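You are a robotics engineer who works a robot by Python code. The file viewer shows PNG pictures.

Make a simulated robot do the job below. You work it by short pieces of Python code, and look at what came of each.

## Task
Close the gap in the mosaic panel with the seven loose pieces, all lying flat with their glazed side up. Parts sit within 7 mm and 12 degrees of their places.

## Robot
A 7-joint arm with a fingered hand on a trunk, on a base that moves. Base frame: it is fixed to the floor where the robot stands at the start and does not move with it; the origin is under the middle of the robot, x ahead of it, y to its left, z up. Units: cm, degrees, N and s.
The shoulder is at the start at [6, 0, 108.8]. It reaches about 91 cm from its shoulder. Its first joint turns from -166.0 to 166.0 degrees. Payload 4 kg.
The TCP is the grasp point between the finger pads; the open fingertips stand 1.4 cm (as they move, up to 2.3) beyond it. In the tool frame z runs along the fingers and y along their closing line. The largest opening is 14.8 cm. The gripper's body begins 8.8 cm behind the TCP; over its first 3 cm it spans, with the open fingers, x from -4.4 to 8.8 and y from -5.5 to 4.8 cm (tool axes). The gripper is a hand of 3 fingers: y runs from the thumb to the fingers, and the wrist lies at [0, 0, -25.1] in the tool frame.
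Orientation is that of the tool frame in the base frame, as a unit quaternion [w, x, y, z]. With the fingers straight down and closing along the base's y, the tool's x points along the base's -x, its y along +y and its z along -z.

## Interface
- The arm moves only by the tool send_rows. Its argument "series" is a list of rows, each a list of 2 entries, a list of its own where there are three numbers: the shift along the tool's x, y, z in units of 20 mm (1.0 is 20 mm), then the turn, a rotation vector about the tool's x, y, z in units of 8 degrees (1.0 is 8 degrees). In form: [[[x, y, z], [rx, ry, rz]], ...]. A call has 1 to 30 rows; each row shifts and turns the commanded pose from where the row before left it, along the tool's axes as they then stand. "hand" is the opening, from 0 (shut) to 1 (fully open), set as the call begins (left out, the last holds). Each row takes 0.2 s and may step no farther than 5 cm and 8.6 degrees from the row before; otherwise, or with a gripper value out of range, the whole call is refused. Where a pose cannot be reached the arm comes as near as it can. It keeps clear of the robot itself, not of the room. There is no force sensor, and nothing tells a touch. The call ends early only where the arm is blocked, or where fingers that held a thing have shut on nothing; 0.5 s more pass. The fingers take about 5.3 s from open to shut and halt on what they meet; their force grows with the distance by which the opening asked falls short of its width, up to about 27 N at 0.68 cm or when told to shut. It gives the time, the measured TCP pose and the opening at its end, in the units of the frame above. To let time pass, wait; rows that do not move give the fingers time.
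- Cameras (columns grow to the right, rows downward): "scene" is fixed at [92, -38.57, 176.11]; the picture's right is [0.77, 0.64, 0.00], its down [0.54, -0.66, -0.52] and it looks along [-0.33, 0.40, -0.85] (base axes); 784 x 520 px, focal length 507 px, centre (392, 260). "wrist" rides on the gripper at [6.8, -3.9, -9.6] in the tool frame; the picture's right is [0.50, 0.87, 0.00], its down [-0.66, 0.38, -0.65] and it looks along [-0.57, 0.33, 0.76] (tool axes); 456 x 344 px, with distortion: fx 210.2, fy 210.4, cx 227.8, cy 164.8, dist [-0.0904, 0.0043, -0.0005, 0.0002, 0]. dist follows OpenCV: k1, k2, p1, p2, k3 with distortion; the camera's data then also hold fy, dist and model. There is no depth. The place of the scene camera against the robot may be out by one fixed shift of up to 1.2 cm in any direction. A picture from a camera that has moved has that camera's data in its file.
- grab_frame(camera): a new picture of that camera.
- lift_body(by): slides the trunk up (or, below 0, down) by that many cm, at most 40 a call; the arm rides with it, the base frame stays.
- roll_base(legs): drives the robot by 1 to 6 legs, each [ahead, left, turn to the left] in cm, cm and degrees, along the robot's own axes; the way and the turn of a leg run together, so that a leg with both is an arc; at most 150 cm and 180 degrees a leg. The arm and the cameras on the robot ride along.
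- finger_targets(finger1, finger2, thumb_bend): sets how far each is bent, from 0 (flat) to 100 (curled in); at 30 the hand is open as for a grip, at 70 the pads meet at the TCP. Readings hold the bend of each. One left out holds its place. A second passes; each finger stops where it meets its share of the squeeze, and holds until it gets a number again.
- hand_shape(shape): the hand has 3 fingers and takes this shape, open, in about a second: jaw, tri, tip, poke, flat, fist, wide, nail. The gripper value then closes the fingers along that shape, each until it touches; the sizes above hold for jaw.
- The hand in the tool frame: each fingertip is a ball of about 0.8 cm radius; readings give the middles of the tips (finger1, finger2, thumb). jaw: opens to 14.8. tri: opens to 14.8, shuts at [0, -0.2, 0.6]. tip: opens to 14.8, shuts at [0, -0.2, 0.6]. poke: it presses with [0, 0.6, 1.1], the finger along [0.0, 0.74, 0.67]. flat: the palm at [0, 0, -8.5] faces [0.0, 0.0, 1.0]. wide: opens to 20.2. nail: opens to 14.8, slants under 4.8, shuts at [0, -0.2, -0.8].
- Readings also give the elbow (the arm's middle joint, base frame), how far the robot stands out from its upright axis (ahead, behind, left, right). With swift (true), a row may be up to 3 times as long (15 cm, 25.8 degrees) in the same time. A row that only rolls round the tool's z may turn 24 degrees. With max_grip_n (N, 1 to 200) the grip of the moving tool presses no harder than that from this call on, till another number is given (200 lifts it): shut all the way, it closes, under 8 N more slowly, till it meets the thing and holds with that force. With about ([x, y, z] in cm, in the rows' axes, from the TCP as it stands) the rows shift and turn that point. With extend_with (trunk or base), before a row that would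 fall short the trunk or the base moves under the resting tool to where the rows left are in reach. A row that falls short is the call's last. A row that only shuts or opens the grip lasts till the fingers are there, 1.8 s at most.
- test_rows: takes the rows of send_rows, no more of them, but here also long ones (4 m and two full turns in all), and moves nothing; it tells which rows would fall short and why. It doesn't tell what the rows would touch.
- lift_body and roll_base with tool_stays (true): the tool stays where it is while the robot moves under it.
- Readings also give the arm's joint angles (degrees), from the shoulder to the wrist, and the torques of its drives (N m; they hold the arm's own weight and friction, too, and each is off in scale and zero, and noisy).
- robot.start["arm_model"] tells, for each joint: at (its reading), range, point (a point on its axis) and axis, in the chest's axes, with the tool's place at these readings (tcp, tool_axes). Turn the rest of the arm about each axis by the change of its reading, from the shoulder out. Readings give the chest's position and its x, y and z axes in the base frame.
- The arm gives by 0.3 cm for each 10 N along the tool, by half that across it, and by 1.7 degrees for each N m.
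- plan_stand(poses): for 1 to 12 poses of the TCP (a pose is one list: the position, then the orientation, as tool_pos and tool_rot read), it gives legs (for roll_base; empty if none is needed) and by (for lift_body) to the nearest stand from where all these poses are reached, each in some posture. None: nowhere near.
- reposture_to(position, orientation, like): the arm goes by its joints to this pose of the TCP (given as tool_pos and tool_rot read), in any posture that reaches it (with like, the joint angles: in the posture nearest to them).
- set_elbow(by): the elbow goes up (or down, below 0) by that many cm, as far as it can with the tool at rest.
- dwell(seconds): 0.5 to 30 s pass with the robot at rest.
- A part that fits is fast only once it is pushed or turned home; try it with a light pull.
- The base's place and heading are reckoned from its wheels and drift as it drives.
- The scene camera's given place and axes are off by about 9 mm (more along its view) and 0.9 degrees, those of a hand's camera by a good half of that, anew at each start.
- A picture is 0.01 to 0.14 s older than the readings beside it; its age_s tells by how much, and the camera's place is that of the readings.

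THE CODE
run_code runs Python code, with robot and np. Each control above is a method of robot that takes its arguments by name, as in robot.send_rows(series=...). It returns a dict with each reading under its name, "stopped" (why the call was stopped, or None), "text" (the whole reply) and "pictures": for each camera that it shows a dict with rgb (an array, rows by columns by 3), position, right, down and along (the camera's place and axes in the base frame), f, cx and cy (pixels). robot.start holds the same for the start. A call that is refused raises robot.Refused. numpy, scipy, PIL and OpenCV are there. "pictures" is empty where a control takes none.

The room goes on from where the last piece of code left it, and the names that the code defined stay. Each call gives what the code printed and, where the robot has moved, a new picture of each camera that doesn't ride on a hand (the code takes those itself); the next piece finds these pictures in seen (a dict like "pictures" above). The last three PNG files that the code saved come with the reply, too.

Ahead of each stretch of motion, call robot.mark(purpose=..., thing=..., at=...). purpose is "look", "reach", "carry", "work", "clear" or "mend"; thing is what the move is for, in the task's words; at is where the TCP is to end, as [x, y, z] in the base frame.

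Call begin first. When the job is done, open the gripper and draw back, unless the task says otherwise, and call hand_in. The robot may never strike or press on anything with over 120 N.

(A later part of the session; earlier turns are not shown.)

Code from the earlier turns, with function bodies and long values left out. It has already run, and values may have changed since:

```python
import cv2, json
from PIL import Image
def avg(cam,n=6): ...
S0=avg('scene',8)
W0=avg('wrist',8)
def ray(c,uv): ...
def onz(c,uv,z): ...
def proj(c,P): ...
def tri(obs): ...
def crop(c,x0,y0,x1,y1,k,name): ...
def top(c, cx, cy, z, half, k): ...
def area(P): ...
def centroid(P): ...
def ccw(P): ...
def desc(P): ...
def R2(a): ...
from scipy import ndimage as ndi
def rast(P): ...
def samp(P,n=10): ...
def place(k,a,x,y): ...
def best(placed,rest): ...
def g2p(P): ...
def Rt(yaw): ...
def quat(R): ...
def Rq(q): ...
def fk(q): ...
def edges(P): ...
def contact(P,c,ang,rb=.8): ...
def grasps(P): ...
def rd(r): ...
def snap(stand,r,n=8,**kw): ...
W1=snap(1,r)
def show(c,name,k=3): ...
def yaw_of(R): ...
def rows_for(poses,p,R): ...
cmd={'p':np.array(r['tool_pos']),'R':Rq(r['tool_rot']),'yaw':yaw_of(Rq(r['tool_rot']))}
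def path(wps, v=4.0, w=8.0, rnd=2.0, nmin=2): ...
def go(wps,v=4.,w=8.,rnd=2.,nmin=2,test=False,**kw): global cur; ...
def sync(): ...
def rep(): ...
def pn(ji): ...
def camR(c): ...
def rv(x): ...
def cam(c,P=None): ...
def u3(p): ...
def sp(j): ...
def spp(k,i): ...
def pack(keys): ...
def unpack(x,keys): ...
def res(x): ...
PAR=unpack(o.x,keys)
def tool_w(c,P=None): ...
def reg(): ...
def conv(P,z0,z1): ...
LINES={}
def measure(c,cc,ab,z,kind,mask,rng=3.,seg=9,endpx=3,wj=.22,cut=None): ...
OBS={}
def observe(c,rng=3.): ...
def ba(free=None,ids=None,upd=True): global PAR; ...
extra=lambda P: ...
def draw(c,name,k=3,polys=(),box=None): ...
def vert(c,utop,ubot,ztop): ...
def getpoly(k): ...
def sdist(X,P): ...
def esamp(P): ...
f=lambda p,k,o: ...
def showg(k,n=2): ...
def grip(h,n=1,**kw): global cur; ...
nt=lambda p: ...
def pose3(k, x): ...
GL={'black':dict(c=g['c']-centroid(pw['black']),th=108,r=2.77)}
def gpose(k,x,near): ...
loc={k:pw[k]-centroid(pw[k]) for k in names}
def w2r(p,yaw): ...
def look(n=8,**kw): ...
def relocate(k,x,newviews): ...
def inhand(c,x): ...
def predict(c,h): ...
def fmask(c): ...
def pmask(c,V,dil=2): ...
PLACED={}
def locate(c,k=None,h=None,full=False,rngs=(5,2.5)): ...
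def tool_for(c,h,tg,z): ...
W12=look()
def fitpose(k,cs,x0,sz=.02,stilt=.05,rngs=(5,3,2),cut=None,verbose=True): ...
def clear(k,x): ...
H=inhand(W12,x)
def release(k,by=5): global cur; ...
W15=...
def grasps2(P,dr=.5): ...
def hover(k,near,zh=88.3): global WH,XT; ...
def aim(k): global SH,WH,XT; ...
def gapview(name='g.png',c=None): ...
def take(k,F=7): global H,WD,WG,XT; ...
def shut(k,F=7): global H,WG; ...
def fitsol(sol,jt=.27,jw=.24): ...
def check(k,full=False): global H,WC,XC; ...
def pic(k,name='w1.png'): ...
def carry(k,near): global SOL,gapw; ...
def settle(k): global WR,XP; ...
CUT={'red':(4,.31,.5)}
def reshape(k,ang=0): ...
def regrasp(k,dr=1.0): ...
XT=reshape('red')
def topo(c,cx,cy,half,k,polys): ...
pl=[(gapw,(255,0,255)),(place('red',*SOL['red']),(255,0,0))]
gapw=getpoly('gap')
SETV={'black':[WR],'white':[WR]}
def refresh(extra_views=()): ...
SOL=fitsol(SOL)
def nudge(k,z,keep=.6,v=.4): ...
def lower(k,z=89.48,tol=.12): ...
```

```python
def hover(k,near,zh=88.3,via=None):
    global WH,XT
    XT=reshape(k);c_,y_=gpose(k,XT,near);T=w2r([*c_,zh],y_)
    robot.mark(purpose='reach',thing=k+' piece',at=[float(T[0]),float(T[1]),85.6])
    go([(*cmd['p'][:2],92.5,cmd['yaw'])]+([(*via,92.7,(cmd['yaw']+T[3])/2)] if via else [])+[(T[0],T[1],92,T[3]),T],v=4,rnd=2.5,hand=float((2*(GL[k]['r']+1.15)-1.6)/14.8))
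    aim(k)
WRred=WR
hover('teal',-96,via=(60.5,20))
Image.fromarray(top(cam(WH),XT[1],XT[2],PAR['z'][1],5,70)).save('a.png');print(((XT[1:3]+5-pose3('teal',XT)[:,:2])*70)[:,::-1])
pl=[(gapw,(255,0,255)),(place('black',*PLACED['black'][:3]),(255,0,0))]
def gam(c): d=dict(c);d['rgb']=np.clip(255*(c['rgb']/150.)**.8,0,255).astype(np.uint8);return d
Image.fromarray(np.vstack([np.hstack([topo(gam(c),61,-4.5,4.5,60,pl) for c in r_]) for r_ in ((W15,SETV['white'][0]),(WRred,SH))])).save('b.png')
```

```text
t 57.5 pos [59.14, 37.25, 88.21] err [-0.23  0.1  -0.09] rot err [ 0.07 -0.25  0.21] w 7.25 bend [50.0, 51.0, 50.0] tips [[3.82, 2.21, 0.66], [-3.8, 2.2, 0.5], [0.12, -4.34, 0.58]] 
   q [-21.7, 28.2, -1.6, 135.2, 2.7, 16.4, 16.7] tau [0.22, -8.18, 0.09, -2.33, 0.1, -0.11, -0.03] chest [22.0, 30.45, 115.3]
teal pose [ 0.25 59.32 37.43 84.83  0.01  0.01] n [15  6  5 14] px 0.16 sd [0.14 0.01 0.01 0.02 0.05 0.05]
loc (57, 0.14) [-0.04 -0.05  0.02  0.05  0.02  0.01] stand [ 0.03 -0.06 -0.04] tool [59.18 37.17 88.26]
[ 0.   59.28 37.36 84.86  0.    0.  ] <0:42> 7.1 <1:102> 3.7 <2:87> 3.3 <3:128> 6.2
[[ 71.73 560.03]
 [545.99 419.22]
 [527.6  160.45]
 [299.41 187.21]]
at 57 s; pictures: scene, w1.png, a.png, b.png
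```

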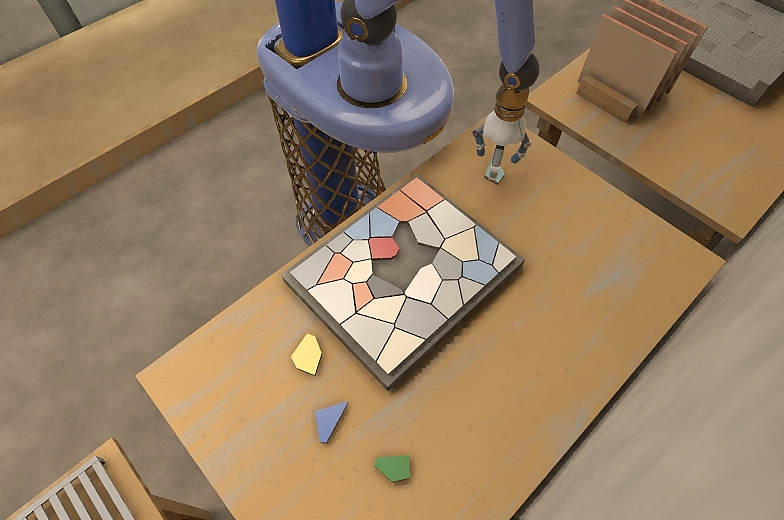

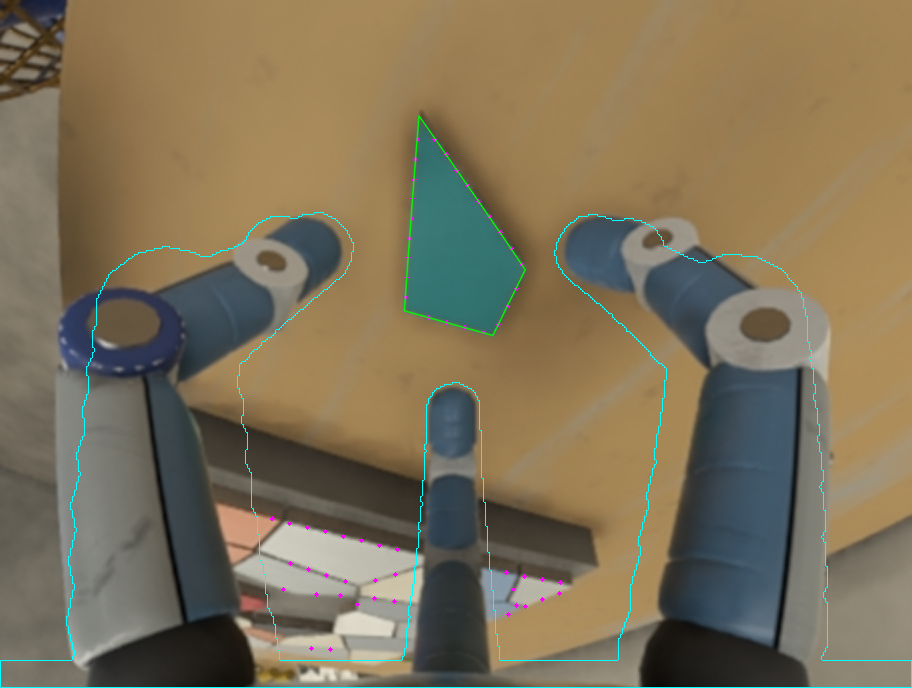

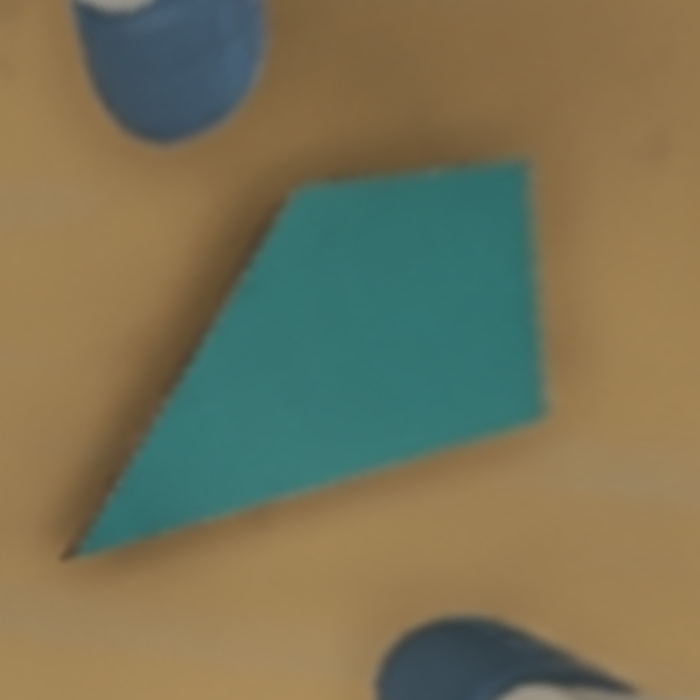

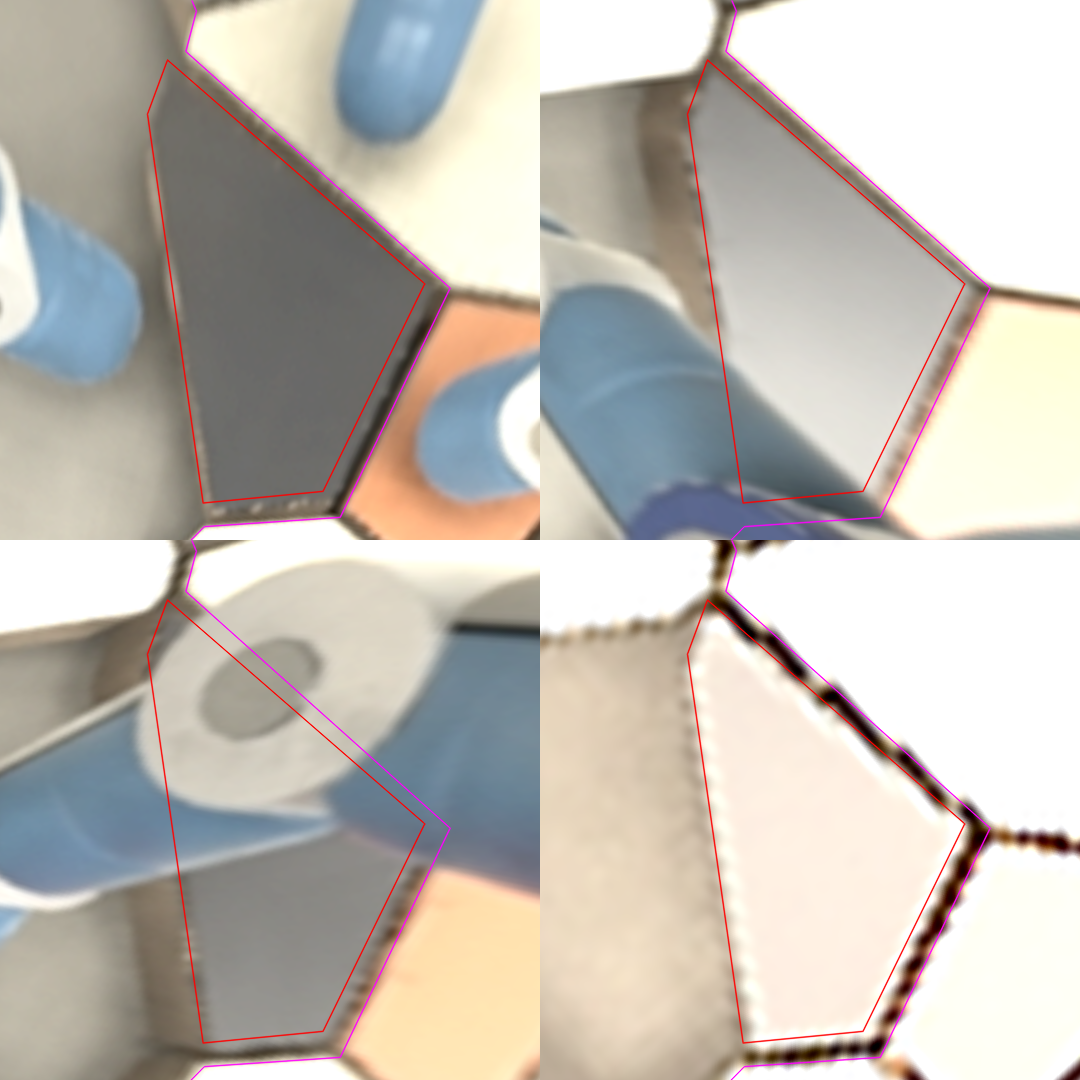

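```python
def anchor():
    P=getpoly('out');t,n,L=edges(P);a=np.degrees(np.arctan2(t[:,1],t[:,0]));return np.r_[np.mean((a+45)%90-45),P.mean(0)]
REL={}
def fix(k): A=anchor();x=PLACED[k];REL[k]=np.r_[x[0]-A[0],R2(-A[0])@(x[1:3]-A[1:])]
def refresh():
    A=anchor()
    for k in PLACED:
        if k not in REL: fix(k)
        q=REL[k];PLACED[k]=np.r_[q[0]+A[0],R2(A[0])@q[1:]+A[1:],PAR['z'][0],0,0]
PLACED['black']=PLACED['black']+[-.3,-.08,-.07,0,0,0]
for k in ('white','red'): PLACED[k]=fitpose(k,SETV[k],[*PLACED[k][:3],PAR['z'][0],0,0],cut=.27,rngs=(3,2))
refresh();_fitsol=fitsol
def fitsol(sol,**kw): refresh();return _fitsol(sol,**kw)
_settle=settle
def settle(k): _settle(k);fix(k)
regrasp('teal',.6)
if take('teal',6): carry('teal',-238)
```

```text
white pose [-36.17  66.26   1.4   87.89  -0.     0.  ] n [12  6 13  1 10 11] px 0.08 sd [0.1  0.   0.01 0.01 0.05 0.05]
red pose [-86.36  54.37   2.69  87.88   0.02  -0.01] n [1 3 8 8 0 9 6] px 0.29 sd [0.3  0.01 0.01 0.01 0.05 0.05]
teal {'cost': 2.7, 'th': 54, 'c': [0.3, -0.45], 'r': [2.72, 2.77, 3.09], 'e': [3, 0, 1], 'dev': [5, 23, -20], 'mg': 0.9, 'w': [0.37, 0.46, 0.17], 'fn': [0.44, 0.26, 0.3], 'tq': 0.05} was {'c': array([ 0.15, -0.3 ]), 'th': 54, 'r': np.float64(3.2864227232470156)}
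t 58.8 pos [59.42, 36.99, 85.55] err [-0.1   0.01 -0.03] rot err [ 0.07 -0.25  0.21] w 7.25 bend [50.0, 51.0, 50.0] tips [[3.82, 2.21, 0.66], [-3.8, 2.2, 0.5], [0.12, -4.34, 0.58]] 
   q [-20.7, 33.4, -1.0, 134.2, 2.9, 12.2, 16.0] tau [0.01, -8.82, 0.07, -1.8, 0.03, -0.13, 0.0] chest [22.0, 30.43, 115.3]
teal pose [ 0.11 59.29 37.29 84.87 -0.    0.  ] n [17  7  5 17] px 0.11 sd [0.1  0.01 0.01 0.01 0.05 0.05]
loc (51, 0.12) [-0.01  0.06 -0.01  0.01 -0.01 -0.  ] stand [ 0.04 -0.07 -0.03] tool [59.49 36.94 85.56]
None
t 60.9 pos [59.41, 36.99, 85.53] err [-0.11  0.01 -0.05] rot err [-0.02 -0.32  0.21] w 3.99 bend [59.0, 59.0, 60.0] tips [[2.35, 1.41, 0.6], [-2.68, 1.39, 0.53], [0.03, -2.58, 0.66]] 
   q [-20.7, 33.4, -1.0, 134.3, 2.9, 12.1, 16.0] tau [0.06, -8.43, 0.08, -2.21, 0.07, 0.03, 0.01] chest [22.0, 30.43, 115.3]
teal pose [-0.32 59.26 37.44 84.88 -0.37 -0.07] n [11  2  4 12] px 0.04 sd [0.15 0.01 0.02 0.04 0.59 0.74]
in hand [ 0.47 -0.27  0.66] tips [0.59 0.66 0.56] [ 0.07  0.13 -0.01] m [ 0.13  0.06  0.19  0.1   0.12 -0.01] [87.88 84.87]
fit 0.019 0.023 -0.09 0.09
t 65.8 pos [57.59, -0.99, 90.33] err [-0.14 -0.14 -0.17] rot err [-0.06 -0.36  0.18] w 3.89 bend [59.0, 59.0, 60.0] tips [[2.35, 1.41, 0.6], [-2.46, 1.51, 0.59], [0.03, -2.54, 0.56]] 
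   q [10.7, 40.6, -35.9, 113.0, 38.1, 38.5, 68.8] tau [-0.4, -9.36, -3.18, -3.83, -0.03, -0.02, 0.04] chest [21.98, 30.43, 115.26]
loc (101, 0.09) [ 0.03 -0.06 -0.01 -0.02  0.08 -0.04] stand [ 0.03 -0.08 -0.03] tool [57.66 -1.1  90.27]
teal pose [-140.73   58.15   -1.39   89.61    0.85    0.07] n [10  2  4 13] px 0.1 sd [0.15 0.02 0.01 0.03 0.54 0.69]
hand [ 0.51 -0.25  0.66] clear [0.07 0.04 0.04 0.05]
fit 0.019 0.023 -0.09 0.09
target [219.02  58.23  -1.16] [0.23 0.23 0.28 0.25]
at 66 s; pictures: scene, w1.png
```

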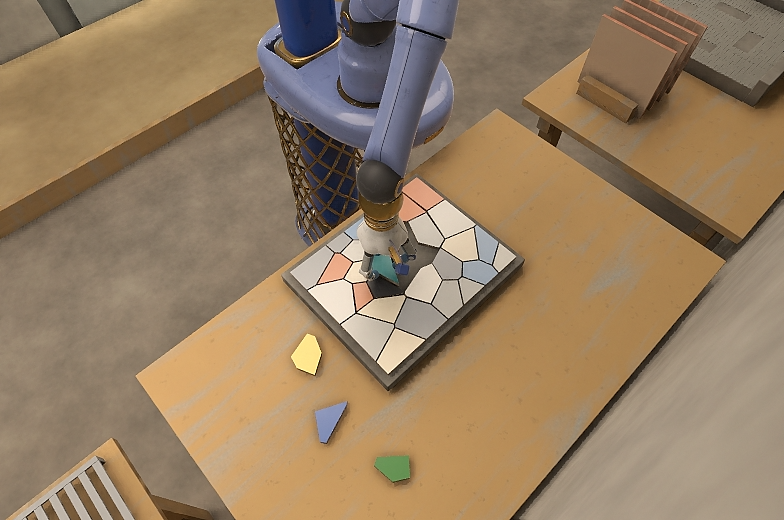

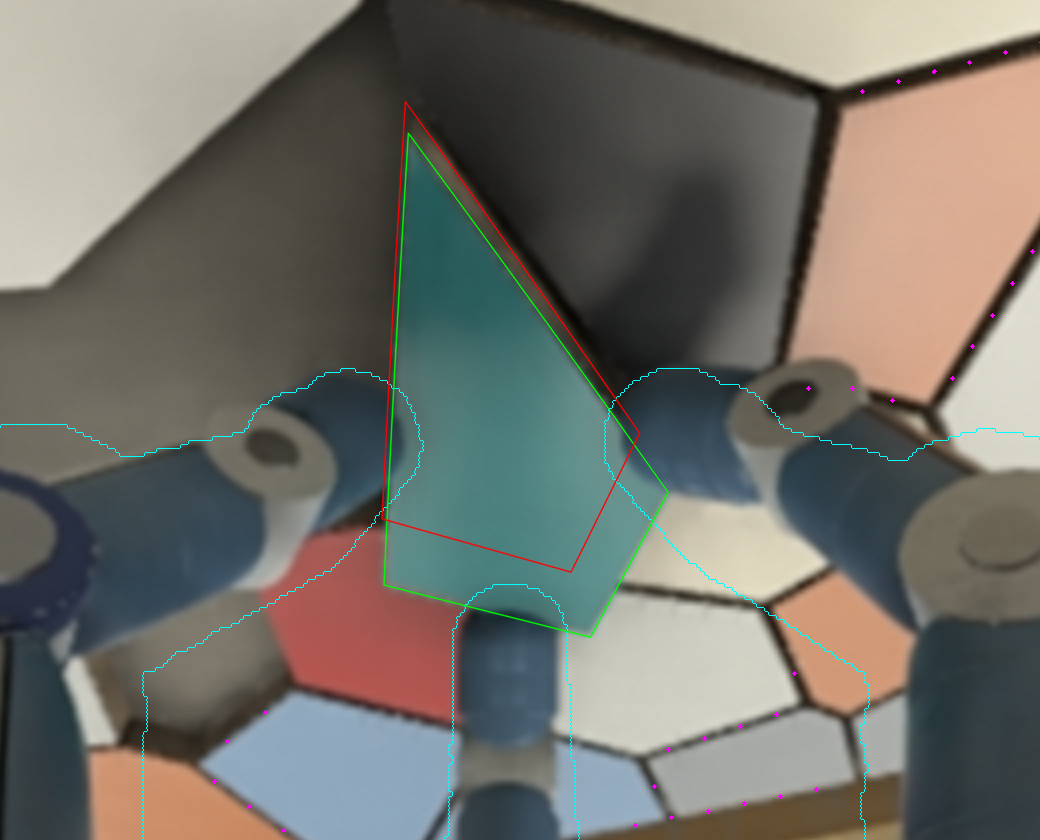

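```python
lower('teal')
```

```text
nudge [ 0.08  0.23 -0.79] -0.25 track err [-0.1  -0.17 -0.23]
t 67.0 pos [57.62, -0.77, 89.54] err [-0.15 -0.08  0.04] rot err [-0.11 -0.2   0.38] w 3.89 bend [59.0, 59.0, 60.0] tips [[2.35, 1.41, 0.6], [-2.46, 1.51, 0.59], [0.03, -2.54, 0.56]] 
   q [11.0, 41.5, -35.1, 113.0, 38.9, 37.5, 68.5] tau [0.2, -8.75, -2.46, -3.26, 0.07, -0.08, -0.03] chest [21.97, 30.45, 115.27]
loc (98, 0.09) [ 0.11 -0.02 -0.02  0.04  0.01 -0.01] stand [ 0.03 -0.08 -0.03] tool [57.78 -0.87 89.47]
teal pose [-140.6    58.28   -1.16   88.82    0.66    0.23] n [10  2  4 13] px 0.08 sd [0.15 0.02 0.01 0.03 0.51 0.68]
hand [ 0.51 -0.25  0.65] clear [0.25 0.25 0.25 0.24]
t 68.3 pos [57.62, -0.77, 89.55] err [-0.15 -0.08  0.05] rot err [-0.11 -0.2   0.38] w 4.73 bend [54.0, 54.0, 55.0] tips [[3.24, 1.88, 0.54], [-3.23, 1.98, 0.58], [0.04, -3.56, 0.65]] 
   q [11.0, 41.5, -35.1, 113.1, 38.9, 37.5, 68.5] tau [-0.45, -9.29, -2.84, -3.0, -0.09, 0.01, 0.06] chest [21.98, 30.45, 115.26]
loc (96, 0.1) [ 0.1  -0.04 -0.05  0.03  0.    0.01] stand [ 0.03 -0.08 -0.03] tool [57.77 -0.89 89.44]
teal pose [-138.39   58.16   -1.29   87.64    2.68    2.3 ] n [17  7  5 15] px 0.17 sd [0.22 0.02 0.02 0.07 0.68 1.11]
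teal pose [-138.69   58.23   -1.35   87.9     0.      0.  ] n [17  7  3 14] px 0.21 sd [0.13 0.01 0.01 0.02 0.05 0.05]
clear [0.25 0.04 0.04 0.02] off 2.9120737758759105 [-0.1  -0.26]
at 68 s; pictures: scene, w2.png
```

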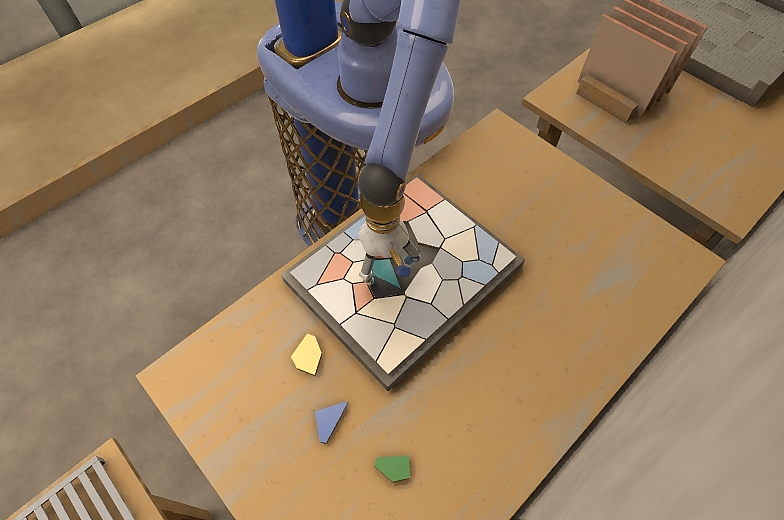

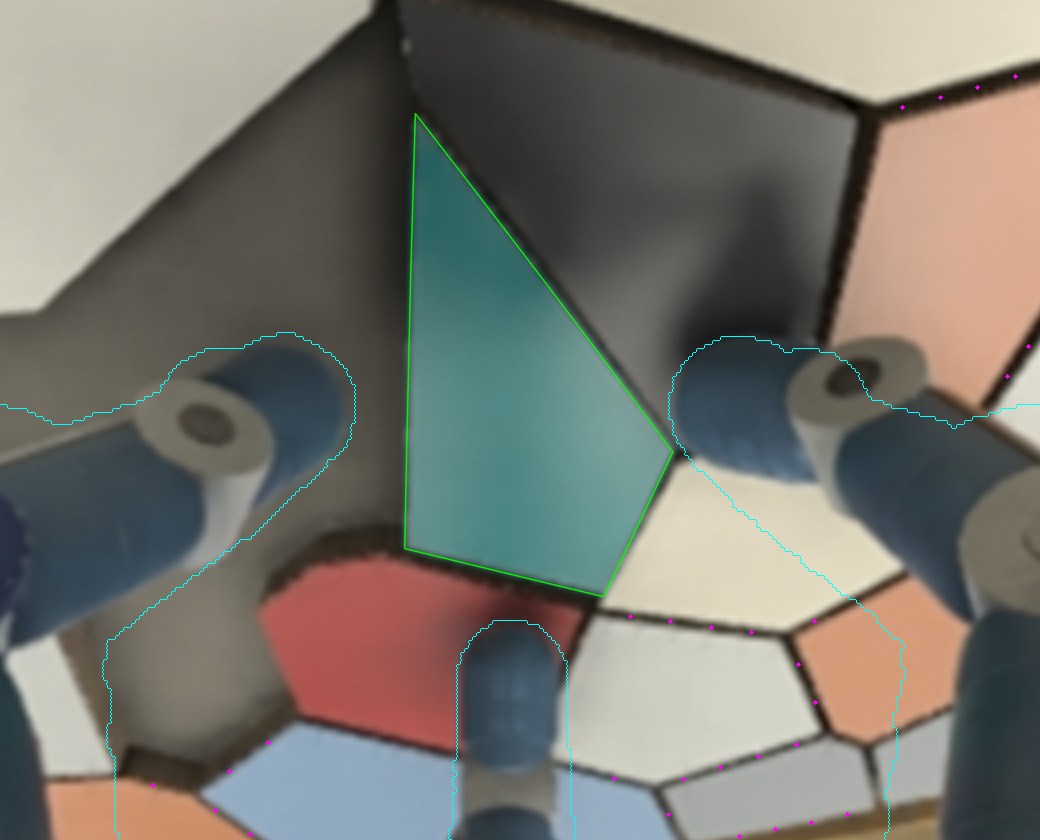

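```python
robot.mark(purpose='reach',thing='green piece',at=[83.2,-28.3,85.6])
go([(*cmd['p'][:2],92.5,cmd['yaw']),(70,-13.6,95,-170)],v=4,rnd=2.5,hand=float((2*(GL['green']['r']+1.15)-1.6)/14.8))
Wm=look();locate(Wm,full=True);show(Wm,'w1.png',2)
cur=robot.roll_base(legs=[[-1.8,-44.5,0]],tool_stays=True);print(cur['text'])
```

```text
t 71.0 pos [70.13, -13.66, 95.07] err [ 0.13 -0.06  0.07] rot err [0.11 0.01 0.21] w 7.11 bend [51.0, 51.0, 51.0] tips [[3.69, 2.07, 0.64], [-3.82, 2.09, 0.63], [-0.03, -4.4, 0.59]] 
   q [28.3, 57.6, -22.4, 60.7, 20.8, 65.4, 23.2] tau [-0.41, -14.01, -2.12, -5.3, 0.12, -0.09, 0.02] chest [21.98, 30.45, 115.26]
loc (88, 0.07) [-0.   -0.04 -0.06  0.03  0.08  0.02] stand [ 0.03 -0.1  -0.02] tool [ 70.11 -13.82  94.92]
time_s: 80.2
tool_pos: [70.23, -12.41, 94.99]
tool_rot: [0.0, 0.996, 0.089, 0.0]
width: 7.11
shape: jaw
bend: [51.0, 51.0, 51.0]
fingertips: [[3.69, 2.07, 0.64], [-3.82, 2.09, 0.63], [-0.03, -4.4, 0.59]]
joint angles: [-24.1, 39.4, -23.0, 96.8, 19.6, 47.9, 65.6]
joint torques: [-0.15, -11.17, -2.13, -4.82, -0.01, -0.01, 0.06]
elbow: [44.43, -6.98, 139.43]
trunk travel left (down, up): [-58.8, 0.2]
robot x, y, heading: [15.0, -11.97, -6.7]
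stands out: [62.6, 33.1, 32.5, 31.9]
chest position: [15.27, -12.19, 115.47]
chest axes: [[0.9933, -0.1158, -0.0001], [0.1158, 0.9933, -0.0004], [0.0002, 0.0004, 1.0]]
at 80 s; pictures: scene, w1.png
```

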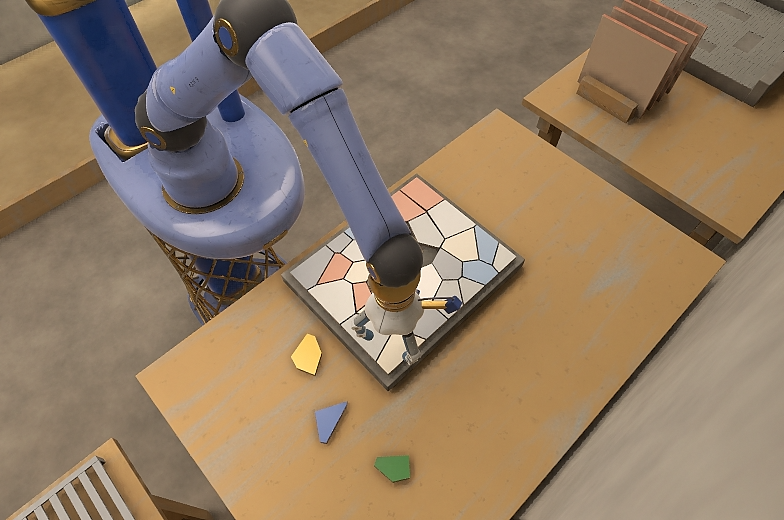

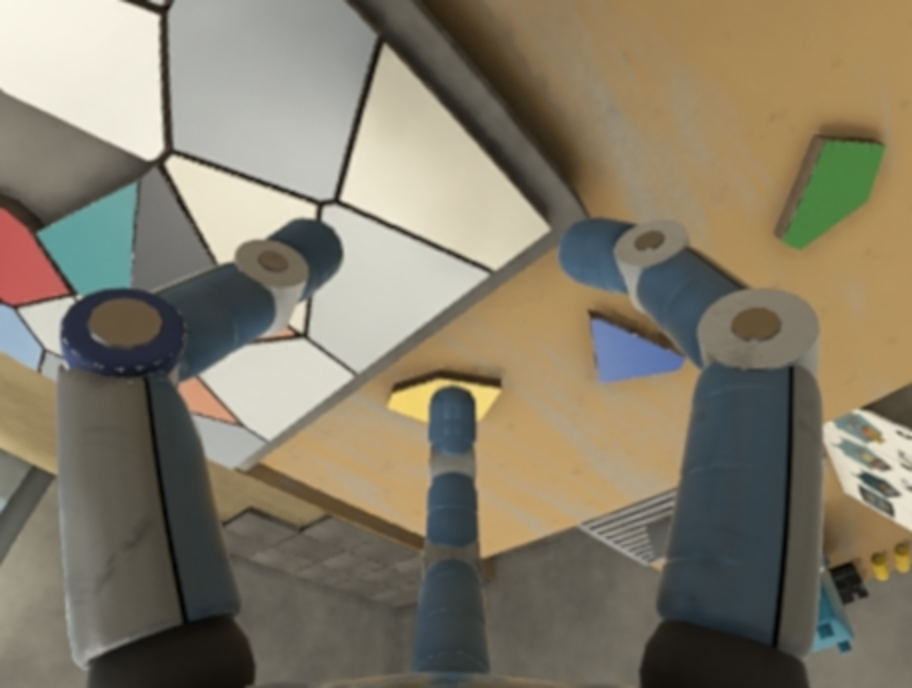

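```python
sync();STAND=3;PAR['st3']=np.zeros(3);Wn=look()
extra=lambda P:P['st3']/2
_ba=ba
def ba(free=None,ids=None,upd=True): return _ba(free or ['m','s','z','st0','st2','st3']+[i for i in OBS if i[0]=='v'],ids,upd)
X=np.vstack([np.linspace(*l['ab'],12) for k,l in LINES.items() if k[0]=='j']);X=np.c_[X,np.full(len(X),PAR['z'][0])]
gr=Wn['rgb'].mean(2).astype(np.float32);dk=(cv2.GaussianBlur(gr,(0,0),4)-cv2.GaussianBlur(gr,(0,0),1.2))*(1-fmask(Wn));cc=cam(Wn);Q=X-cc['position'];X=X[Q@cc['along']>.6*np.linalg.norm(Q,axis=1)]
b=[]
for dx in np.arange(-2.5,2.5,.1):
    for dy in np.arange(-2.5,2.5,.1):
        u=proj(cc,X-[dx,dy,0]);b.append((ndi.map_coordinates(dk,u.T[::-1],order=1).sum(),dx,dy))
b.sort(reverse=True);print(np.array(b[:3]));PAR['st3']=np.array([b[0][1],b[0][2],0.])
locate(Wn,full=True,rngs=(5,3,2));draw(Wn,'a.png',k=2)
x=fitpose('teal',[Wm,Wn,SETV['teal'][0]],PLACED['teal'],sz=.3,stilt=5,cut=.2,rngs=(3,2))
if len(OBS[Wn['id']][1])>15: hover_ok=True
XT=reshape('green');c_,y_=gpose('green',XT,-120);T=w2r([*c_,88.3],y_);print(T);go([(T[0],T[1],92,T[3]),T,(T[0],T[1],85.5,T[3])],test=True)
```

```text
[[3981.4     0.1    -0.5 ]
 [3840.65    0.     -0.5 ]
 [3518.07    0.1    -0.4 ]]
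loc (89, 0.08) [ 0.   -0.   -0.03 -0.01  0.03  0.  ] stand [ 0.05 -0.48 -0.02] tool [ 70.32 -12.85  94.93]
teal pose [-138.65   58.22   -1.35   87.89    1.77    0.24] n [33 17  5 22] px 0.18 sd [0.13 0.01 0.01 0.03 0.5  0.36]
[  83.22  -27.69   88.3  -119.98]
10 every row is in reach
fingertips at the last pose, as now bent (base frame): [[86.9, -25.5, 84.9], [83.3, -32.0, 84.9], [79.4, -25.4, 84.9]]
at 80 s; pictures: scene, a.png
```

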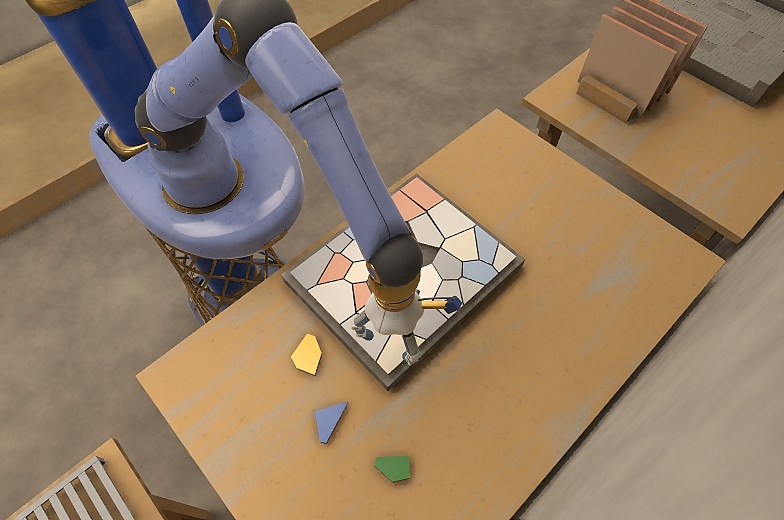

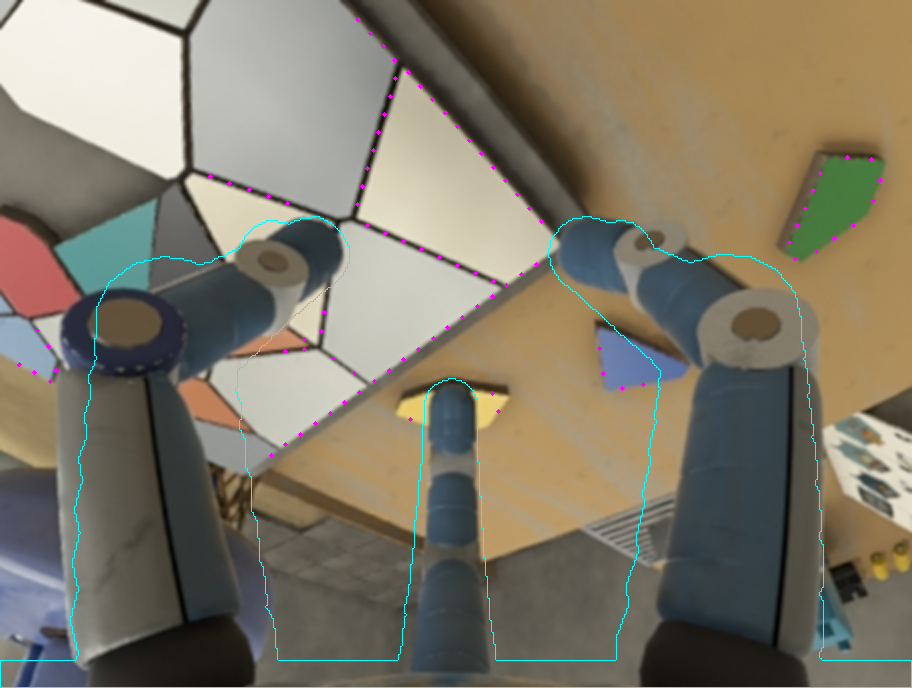

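```python
robot.mark(purpose='reach',thing='green piece',at=[float(T[0]),float(T[1]),85.6])
go([(T[0],T[1],92,T[3]),T],v=3.5,rnd=2.5);aim('green');regrasp('green',.5);gapview();
```

```text
t 82.4 pos [83.3, -27.81, 88.39] err [ 0.08 -0.12  0.09] rot err [-0.21  0.14  0.39] w 7.11 bend [51.0, 51.0, 51.0] tips [[3.69, 2.07, 0.64], [-3.82, 2.09, 0.63], [-0.03, -4.4, 0.59]] 
   q [2.9, 70.3, -10.3, 44.3, 10.4, 66.0, 12.3] tau [0.17, -14.4, -0.8, -5.68, 0.07, -0.09, 0.02] chest [15.27, -12.22, 115.47]
green pose [  0.21  83.05 -28.23  84.9    0.     0.01] n [11  1  7  5  7] px 0.18 sd [0.25 0.01 0.01 0.02 0.05 0.05]
loc (31, 0.13) [ 0.03  0.03  0.01  0.01 -0.02 -0.06] stand [ 0.08 -0.45 -0.04] tool [ 83.4  -28.21  88.28]
[  0.    83.1  -28.18  84.91   0.     0.  ] <0:89> 5.5 <1:109> 1.5 <2:113> 4.0 <3:128> 3.0 <4:101> 3.6
green {'cost': 2.06, 'th': 30, 'c': [0.3, 0.15], 'r': [3.01, 2.62, 2.79], 'e': [4, 0, 2], 'dev': [12, -17, 1], 'mg': 1.04, 'w': [0.23, 0.43, 0.35], 'fn': [0.27, 0.31, 0.41], 'tq': -0.04} was {'c': array([0.15, 0.  ]), 'th': 30, 'r': np.float64(3.2053540398956666)}
at 82 s; pictures: scene, w1.png, g.png
```

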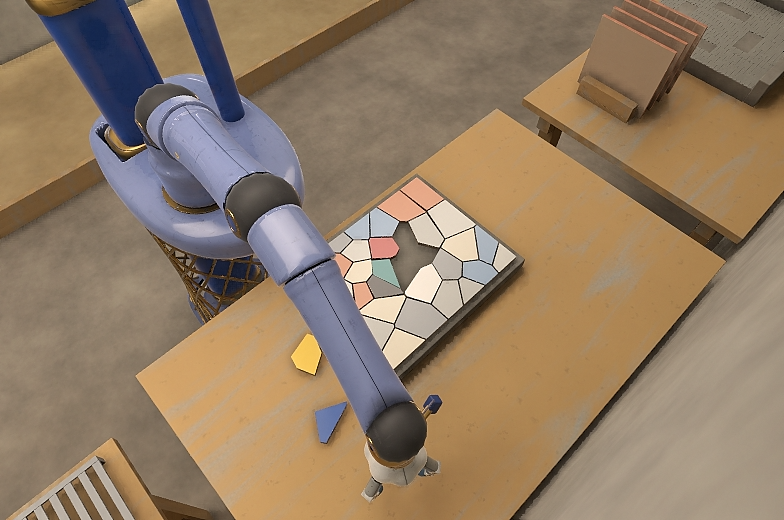

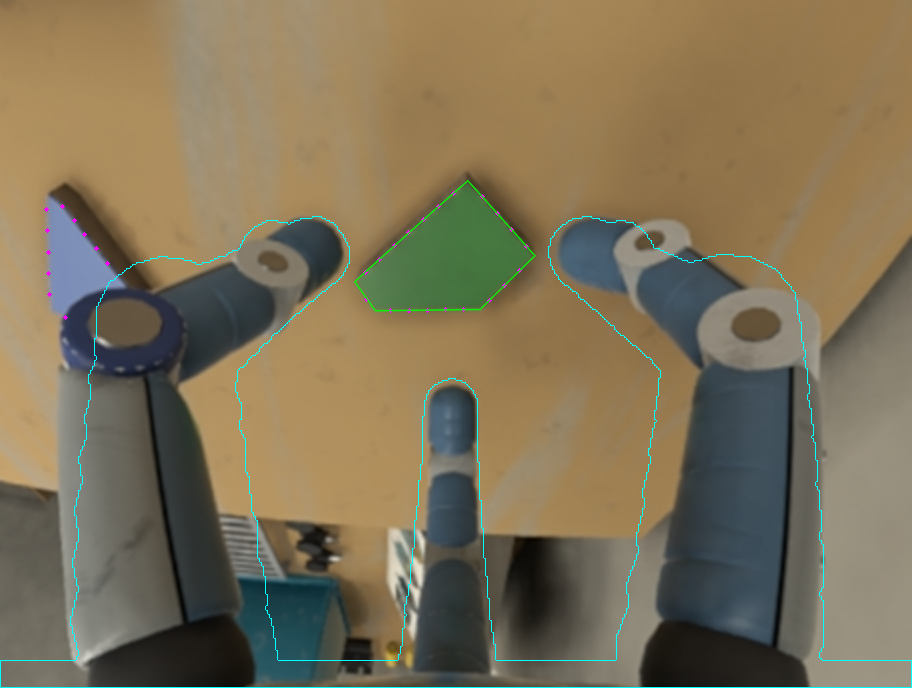

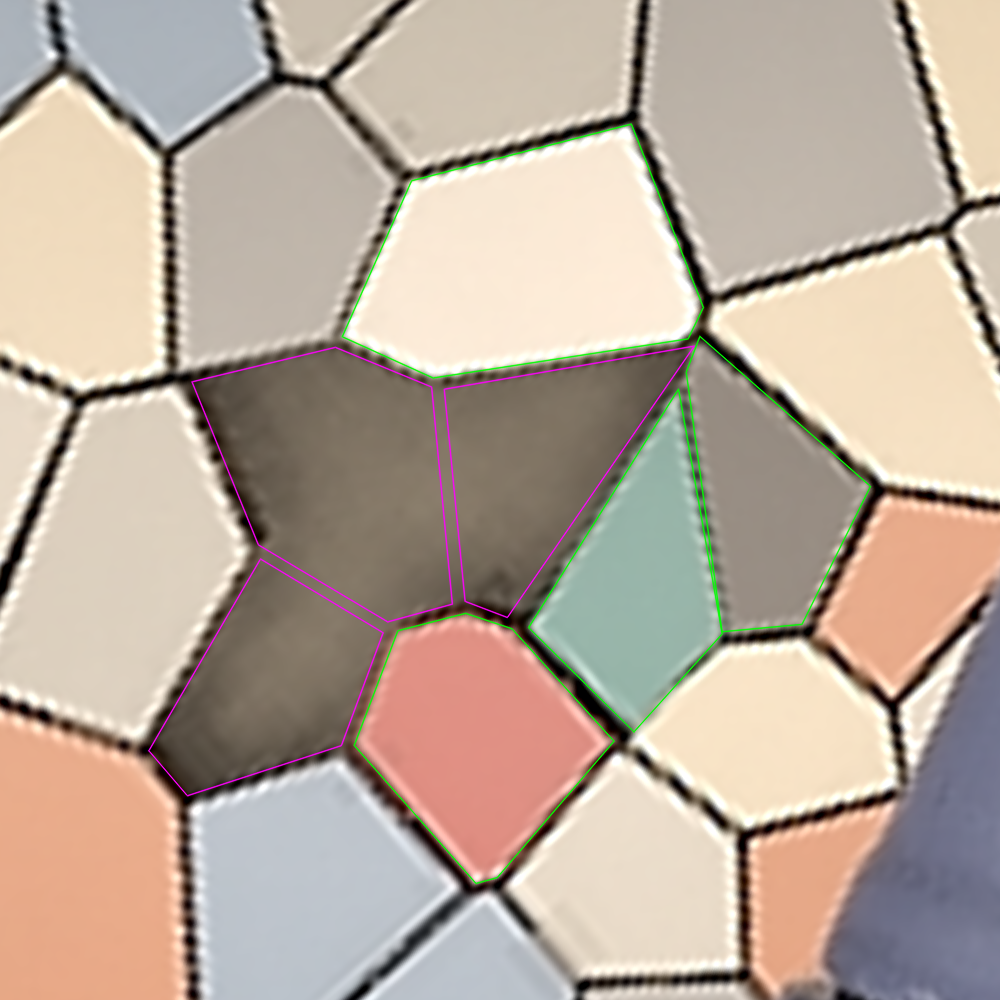

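```python
if take('green',6): carry('green',-193)
```

```text
t 83.7 pos [83.48, -27.5, 85.57] err [ 0.14  0.07 -0.01] rot err [-0.1  -0.06  0.22] w 7.1 bend [51.0, 51.0, 51.0] tips [[3.69, 2.07, 0.64], [-3.82, 2.09, 0.63], [-0.03, -4.4, 0.59]] 
   q [2.8, 73.4, -10.1, 43.1, 10.6, 64.0, 12.7] tau [-0.02, -14.4, -0.52, -4.99, 0.1, 0.12, -0.03] chest [15.26, -12.22, 115.47]
green pose [ -0.09  83.12 -28.21  84.9    0.01   0.  ] n [12  2  8  6  8] px 0.15 sd [0.2  0.01 0.01 0.01 0.05 0.05]
loc (30, 0.12) [-0.01  0.01 -0.    0.   -0.03 -0.01] stand [ 0.08 -0.44 -0.05] tool [ 83.53 -27.97  85.51]
None
t 85.8 pos [83.48, -27.5, 85.55] err [ 0.14  0.07 -0.03] rot err [-0.16  0.04  0.22] w 3.85 bend [59.0, 60.0, 60.0] tips [[2.39, 1.29, 0.6], [-2.42, 1.27, 0.56], [0.01, -2.66, 0.61]] 
   q [2.8, 73.3, -10.1, 43.2, 10.5, 64.0, 12.7] tau [-0.27, -14.11, -0.74, -5.15, 0.04, 0.23, 0.01] chest [15.27, -12.22, 115.47]
green pose [ -0.12  83.02 -28.15  84.89  -0.38  -0.32] n [4 0 4 4 3] px 0.13 sd [0.79 0.03 0.04 0.05 0.81 0.43]
in hand [-0.41 -0.35  0.6 ] tips [0.55 0.56 0.57] [-0.    0.04 -0.02] m [0.16 0.05 0.17 0.09 0.1  0.01] [87.92 84.91]
fit 0.039 0.044 -0.12 0.18
t 90.1 pos [55.69, 7.9, 90.47] err [-0.25 -0.   -0.03] rot err [-0.1   0.13  0.34] w 3.84 bend [59.0, 60.0, 60.0] tips [[2.47, 1.37, 0.55], [-2.48, 1.43, 0.61], [-0.03, -2.61, 0.66]] 
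   q [-58.7, 34.8, -25.1, 117.7, 26.5, 33.0, 110.7] tau [0.22, -9.67, -1.61, -3.47, 0.08, -0.19, -0.02] chest [15.25, -12.22, 115.47]
loc (93, 0.07) [ 0.02 -0.01  0.03  0.04 -0.04 -0.02] stand [ 0.11 -0.43 -0.08] tool [55.82  7.48 90.52]
green pose [-72.06  55.49   7.87  89.91  -0.45  -1.07] n [4 0 4 5 3] px 0.08 sd [0.75 0.03 0.03 0.04 0.48 0.63]
hand [-0.41 -0.31  0.61] clear [0.12 0.01 0.01 0.07 0.27]
fit 0.041 0.044 -0.12 0.18
target [287.09  55.7    7.91] [0.23 0.23 0.26 0.26 0.29]
at 90 s; pictures: scene, w1.png
```

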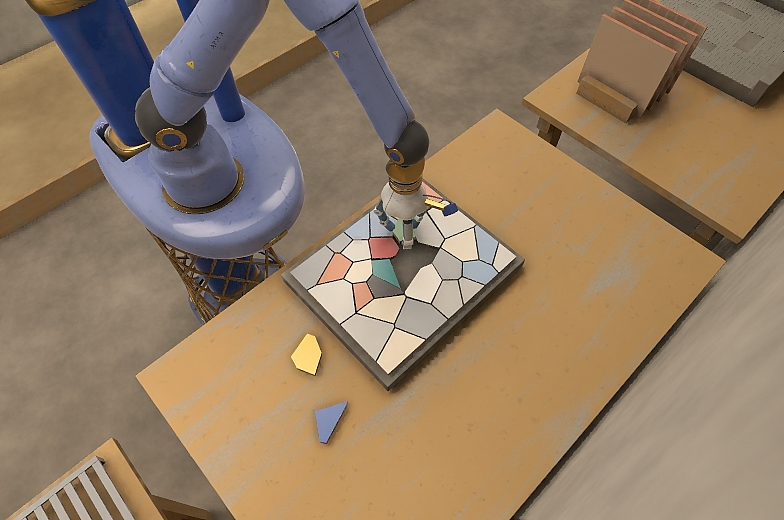

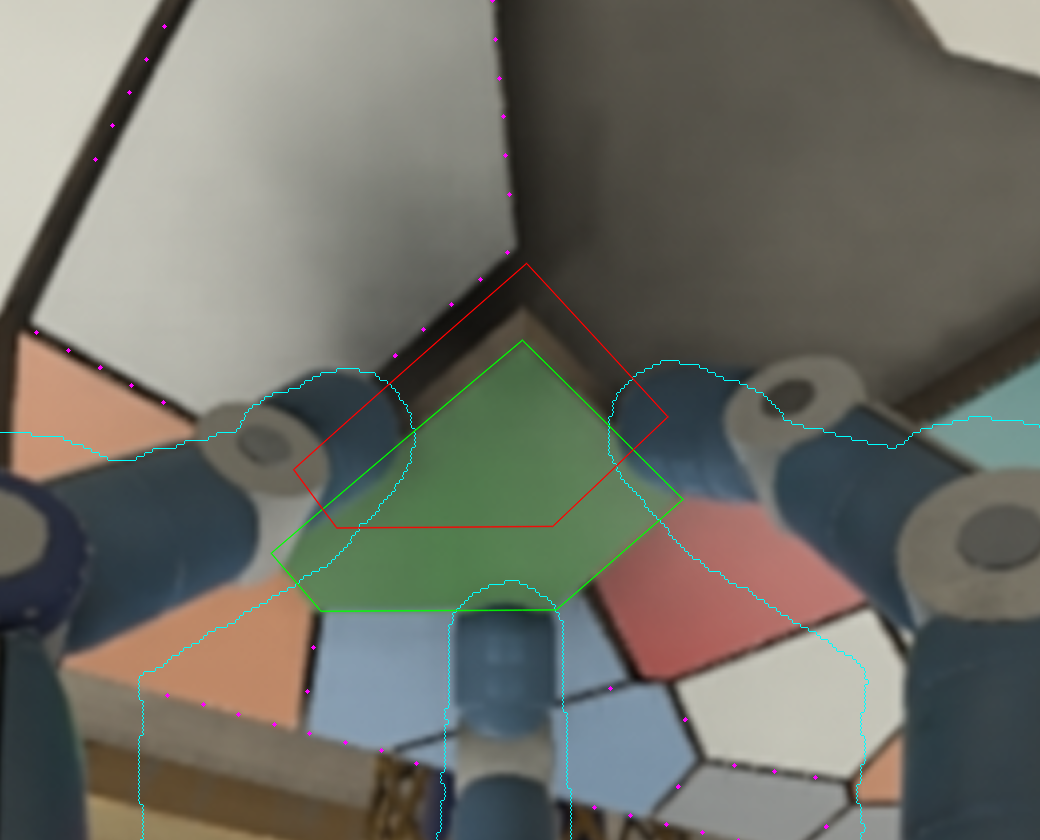

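```python
lower('green')
```

```text
nudge [ 0.2   0.03 -1.04] -0.85 track err [-0.24  0.    0.02]
t 91.5 pos [56.06, 8.0, 89.53] err [0.01 0.06 0.05] rot err [ 0.01  0.11 -0.02] w 3.84 bend [59.0, 60.0, 60.0] tips [[2.47, 1.37, 0.55], [-2.31, 1.28, 0.62], [-0.03, -2.61, 0.66]] 
   q [-57.8, 36.6, -24.4, 117.0, 27.6, 32.1, 110.7] tau [0.06, -9.42, -1.61, -2.54, -0.03, 0.22, -0.02] chest [15.27, -12.2, 115.47]
loc (89, 0.08) [-0.03  0.02  0.01  0.03 -0.08 -0.06] stand [ 0.11 -0.43 -0.08] tool [56.17  7.57 89.5 ]
green pose [-73.34  55.87   7.95  88.89  -0.05  -0.98] n [4 0 4 4 3] px 0.12 sd [0.84 0.03 0.03 0.04 0.52 0.7 ]
hand [-0.38 -0.3   0.61] clear [0.13 0.13 0.37 0.43 0.22]
HOLD 0.17965106354107055
at 91 s; pictures: scene, w1.png
```

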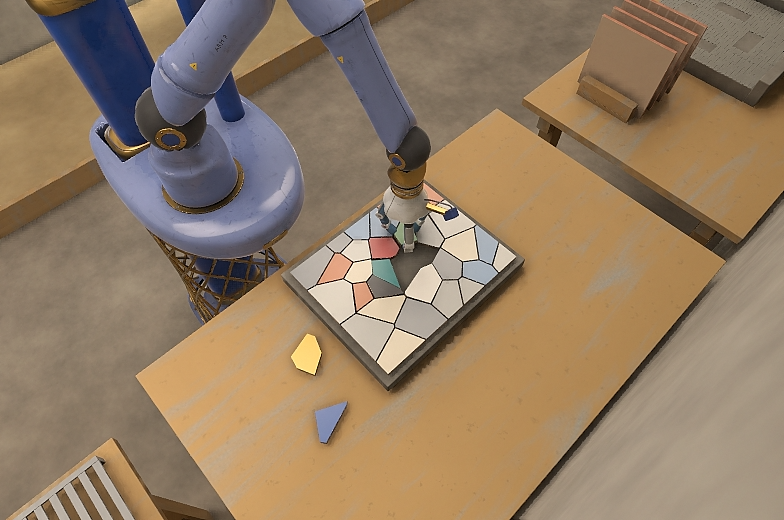

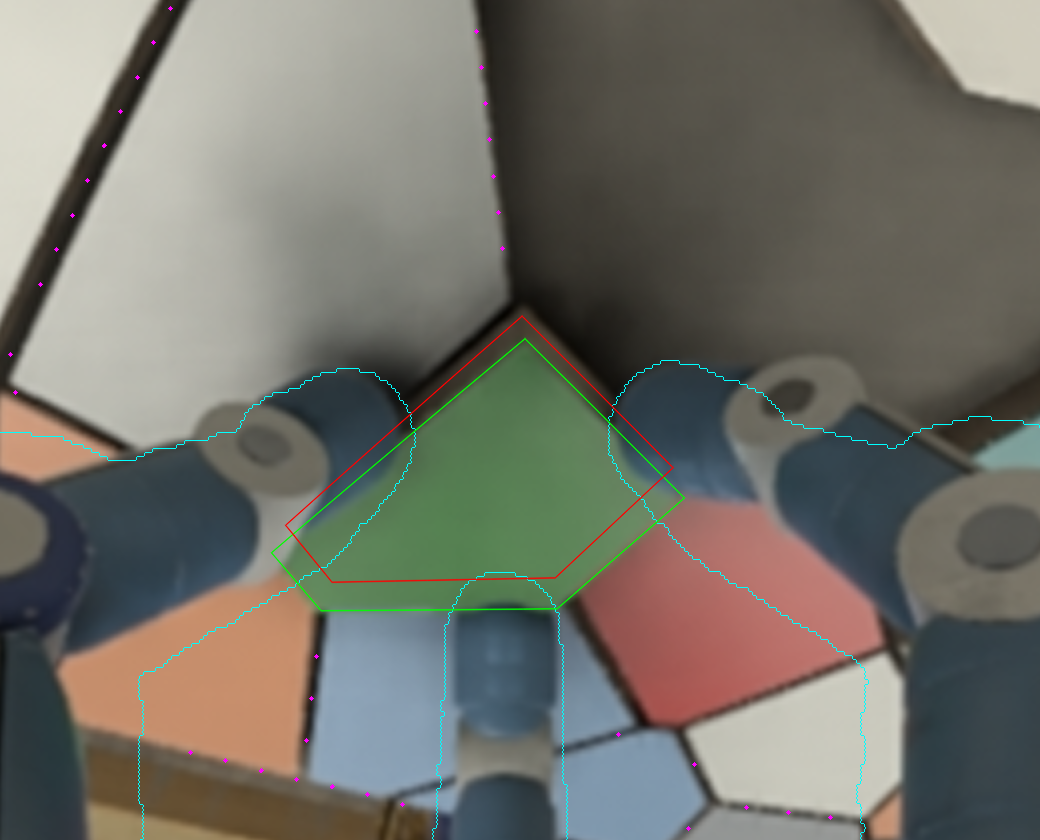

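```python
def finish(k,tol=.12,dz=0):
    pt,da=tool_for(WC,H,SOL[k],0);d=(pt-tool_w(WC)[0])[:2]
    go([(*(cmd['p']+[*d,dz]),cmd['yaw']+.7*da)],v=.4,nmin=1);cl=check(k);off=np.linalg.norm(XC[1:3]-SOL[k][1:3])
    if cl.min()>tol and off<.15 and tool_w(WC)[0][2]<89.68: release(k);settle(k);SETV[k]=[WR]
    else: print('HOLD',off);pic(k)
finish('green')
```

```text
t 92.2 pos [55.94, 8.0, 89.55] err [0.06 0.11 0.07] rot err [-0.1   0.13  0.15] w 3.91 bend [59.0, 60.0, 59.0] tips [[2.47, 1.37, 0.55], [-2.3, 1.39, 0.58], [0.06, -2.56, 0.5]] 
   q [-57.7, 36.5, -24.2, 117.2, 27.5, 32.0, 110.3] tau [0.07, -9.39, -1.73, -3.28, -0.1, 0.07, -0.02] chest [15.26, -12.21, 115.47]
loc (88, 0.13) [-0.   -0.06 -0.07  0.02 -0.06 -0.04] stand [ 0.11 -0.43 -0.08] tool [56.05  7.49 89.48]
green pose [-72.81  55.73   7.86  88.88   0.28  -0.25] n [4 0 4 5 3] px 0.07 sd [0.74 0.03 0.03 0.04 0.47 0.63]
hand [-0.39 -0.29  0.61] clear [0.29 0.27 0.27 0.28 0.31]
t 93.5 pos [55.96, 8.0, 89.53] err [0.08 0.11 0.05] rot err [-0.1   0.13  0.15] w 4.86 bend [54.0, 56.0, 54.0] tips [[3.21, 1.85, 0.6], [-2.91, 1.85, 0.55], [-0.01, -3.71, 0.63]] 
   q [-57.7, 36.5, -24.2, 117.2, 27.5, 31.9, 110.3] tau [-0.21, -9.38, -1.66, -3.28, -0.02, 0.23, 0.04] chest [15.26, -12.21, 115.47]
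loc (86, 0.12) [-0.01 -0.07 -0.07  0.01 -0.06  0.04] stand [ 0.11 -0.43 -0.08] tool [56.06  7.48 89.46]
green pose [-73.95  55.94   7.91  88.04   1.75   0.04] n [7 2 8 5 6] px 0.18 sd [0.38 0.04 0.01 0.06 0.39 0.71]
green pose [-73.59  55.88   7.88  87.93   0.01   0.01] n [8 2 8 5 6] px 0.14 sd [0.34 0.01 0.01 0.02 0.05 0.05]
clear [0.17 0.17 0.37 0.36 0.31] off -0.3593467271285249 [ 0.04 -0.09]
at 93 s; pictures: scene, w2.png
```

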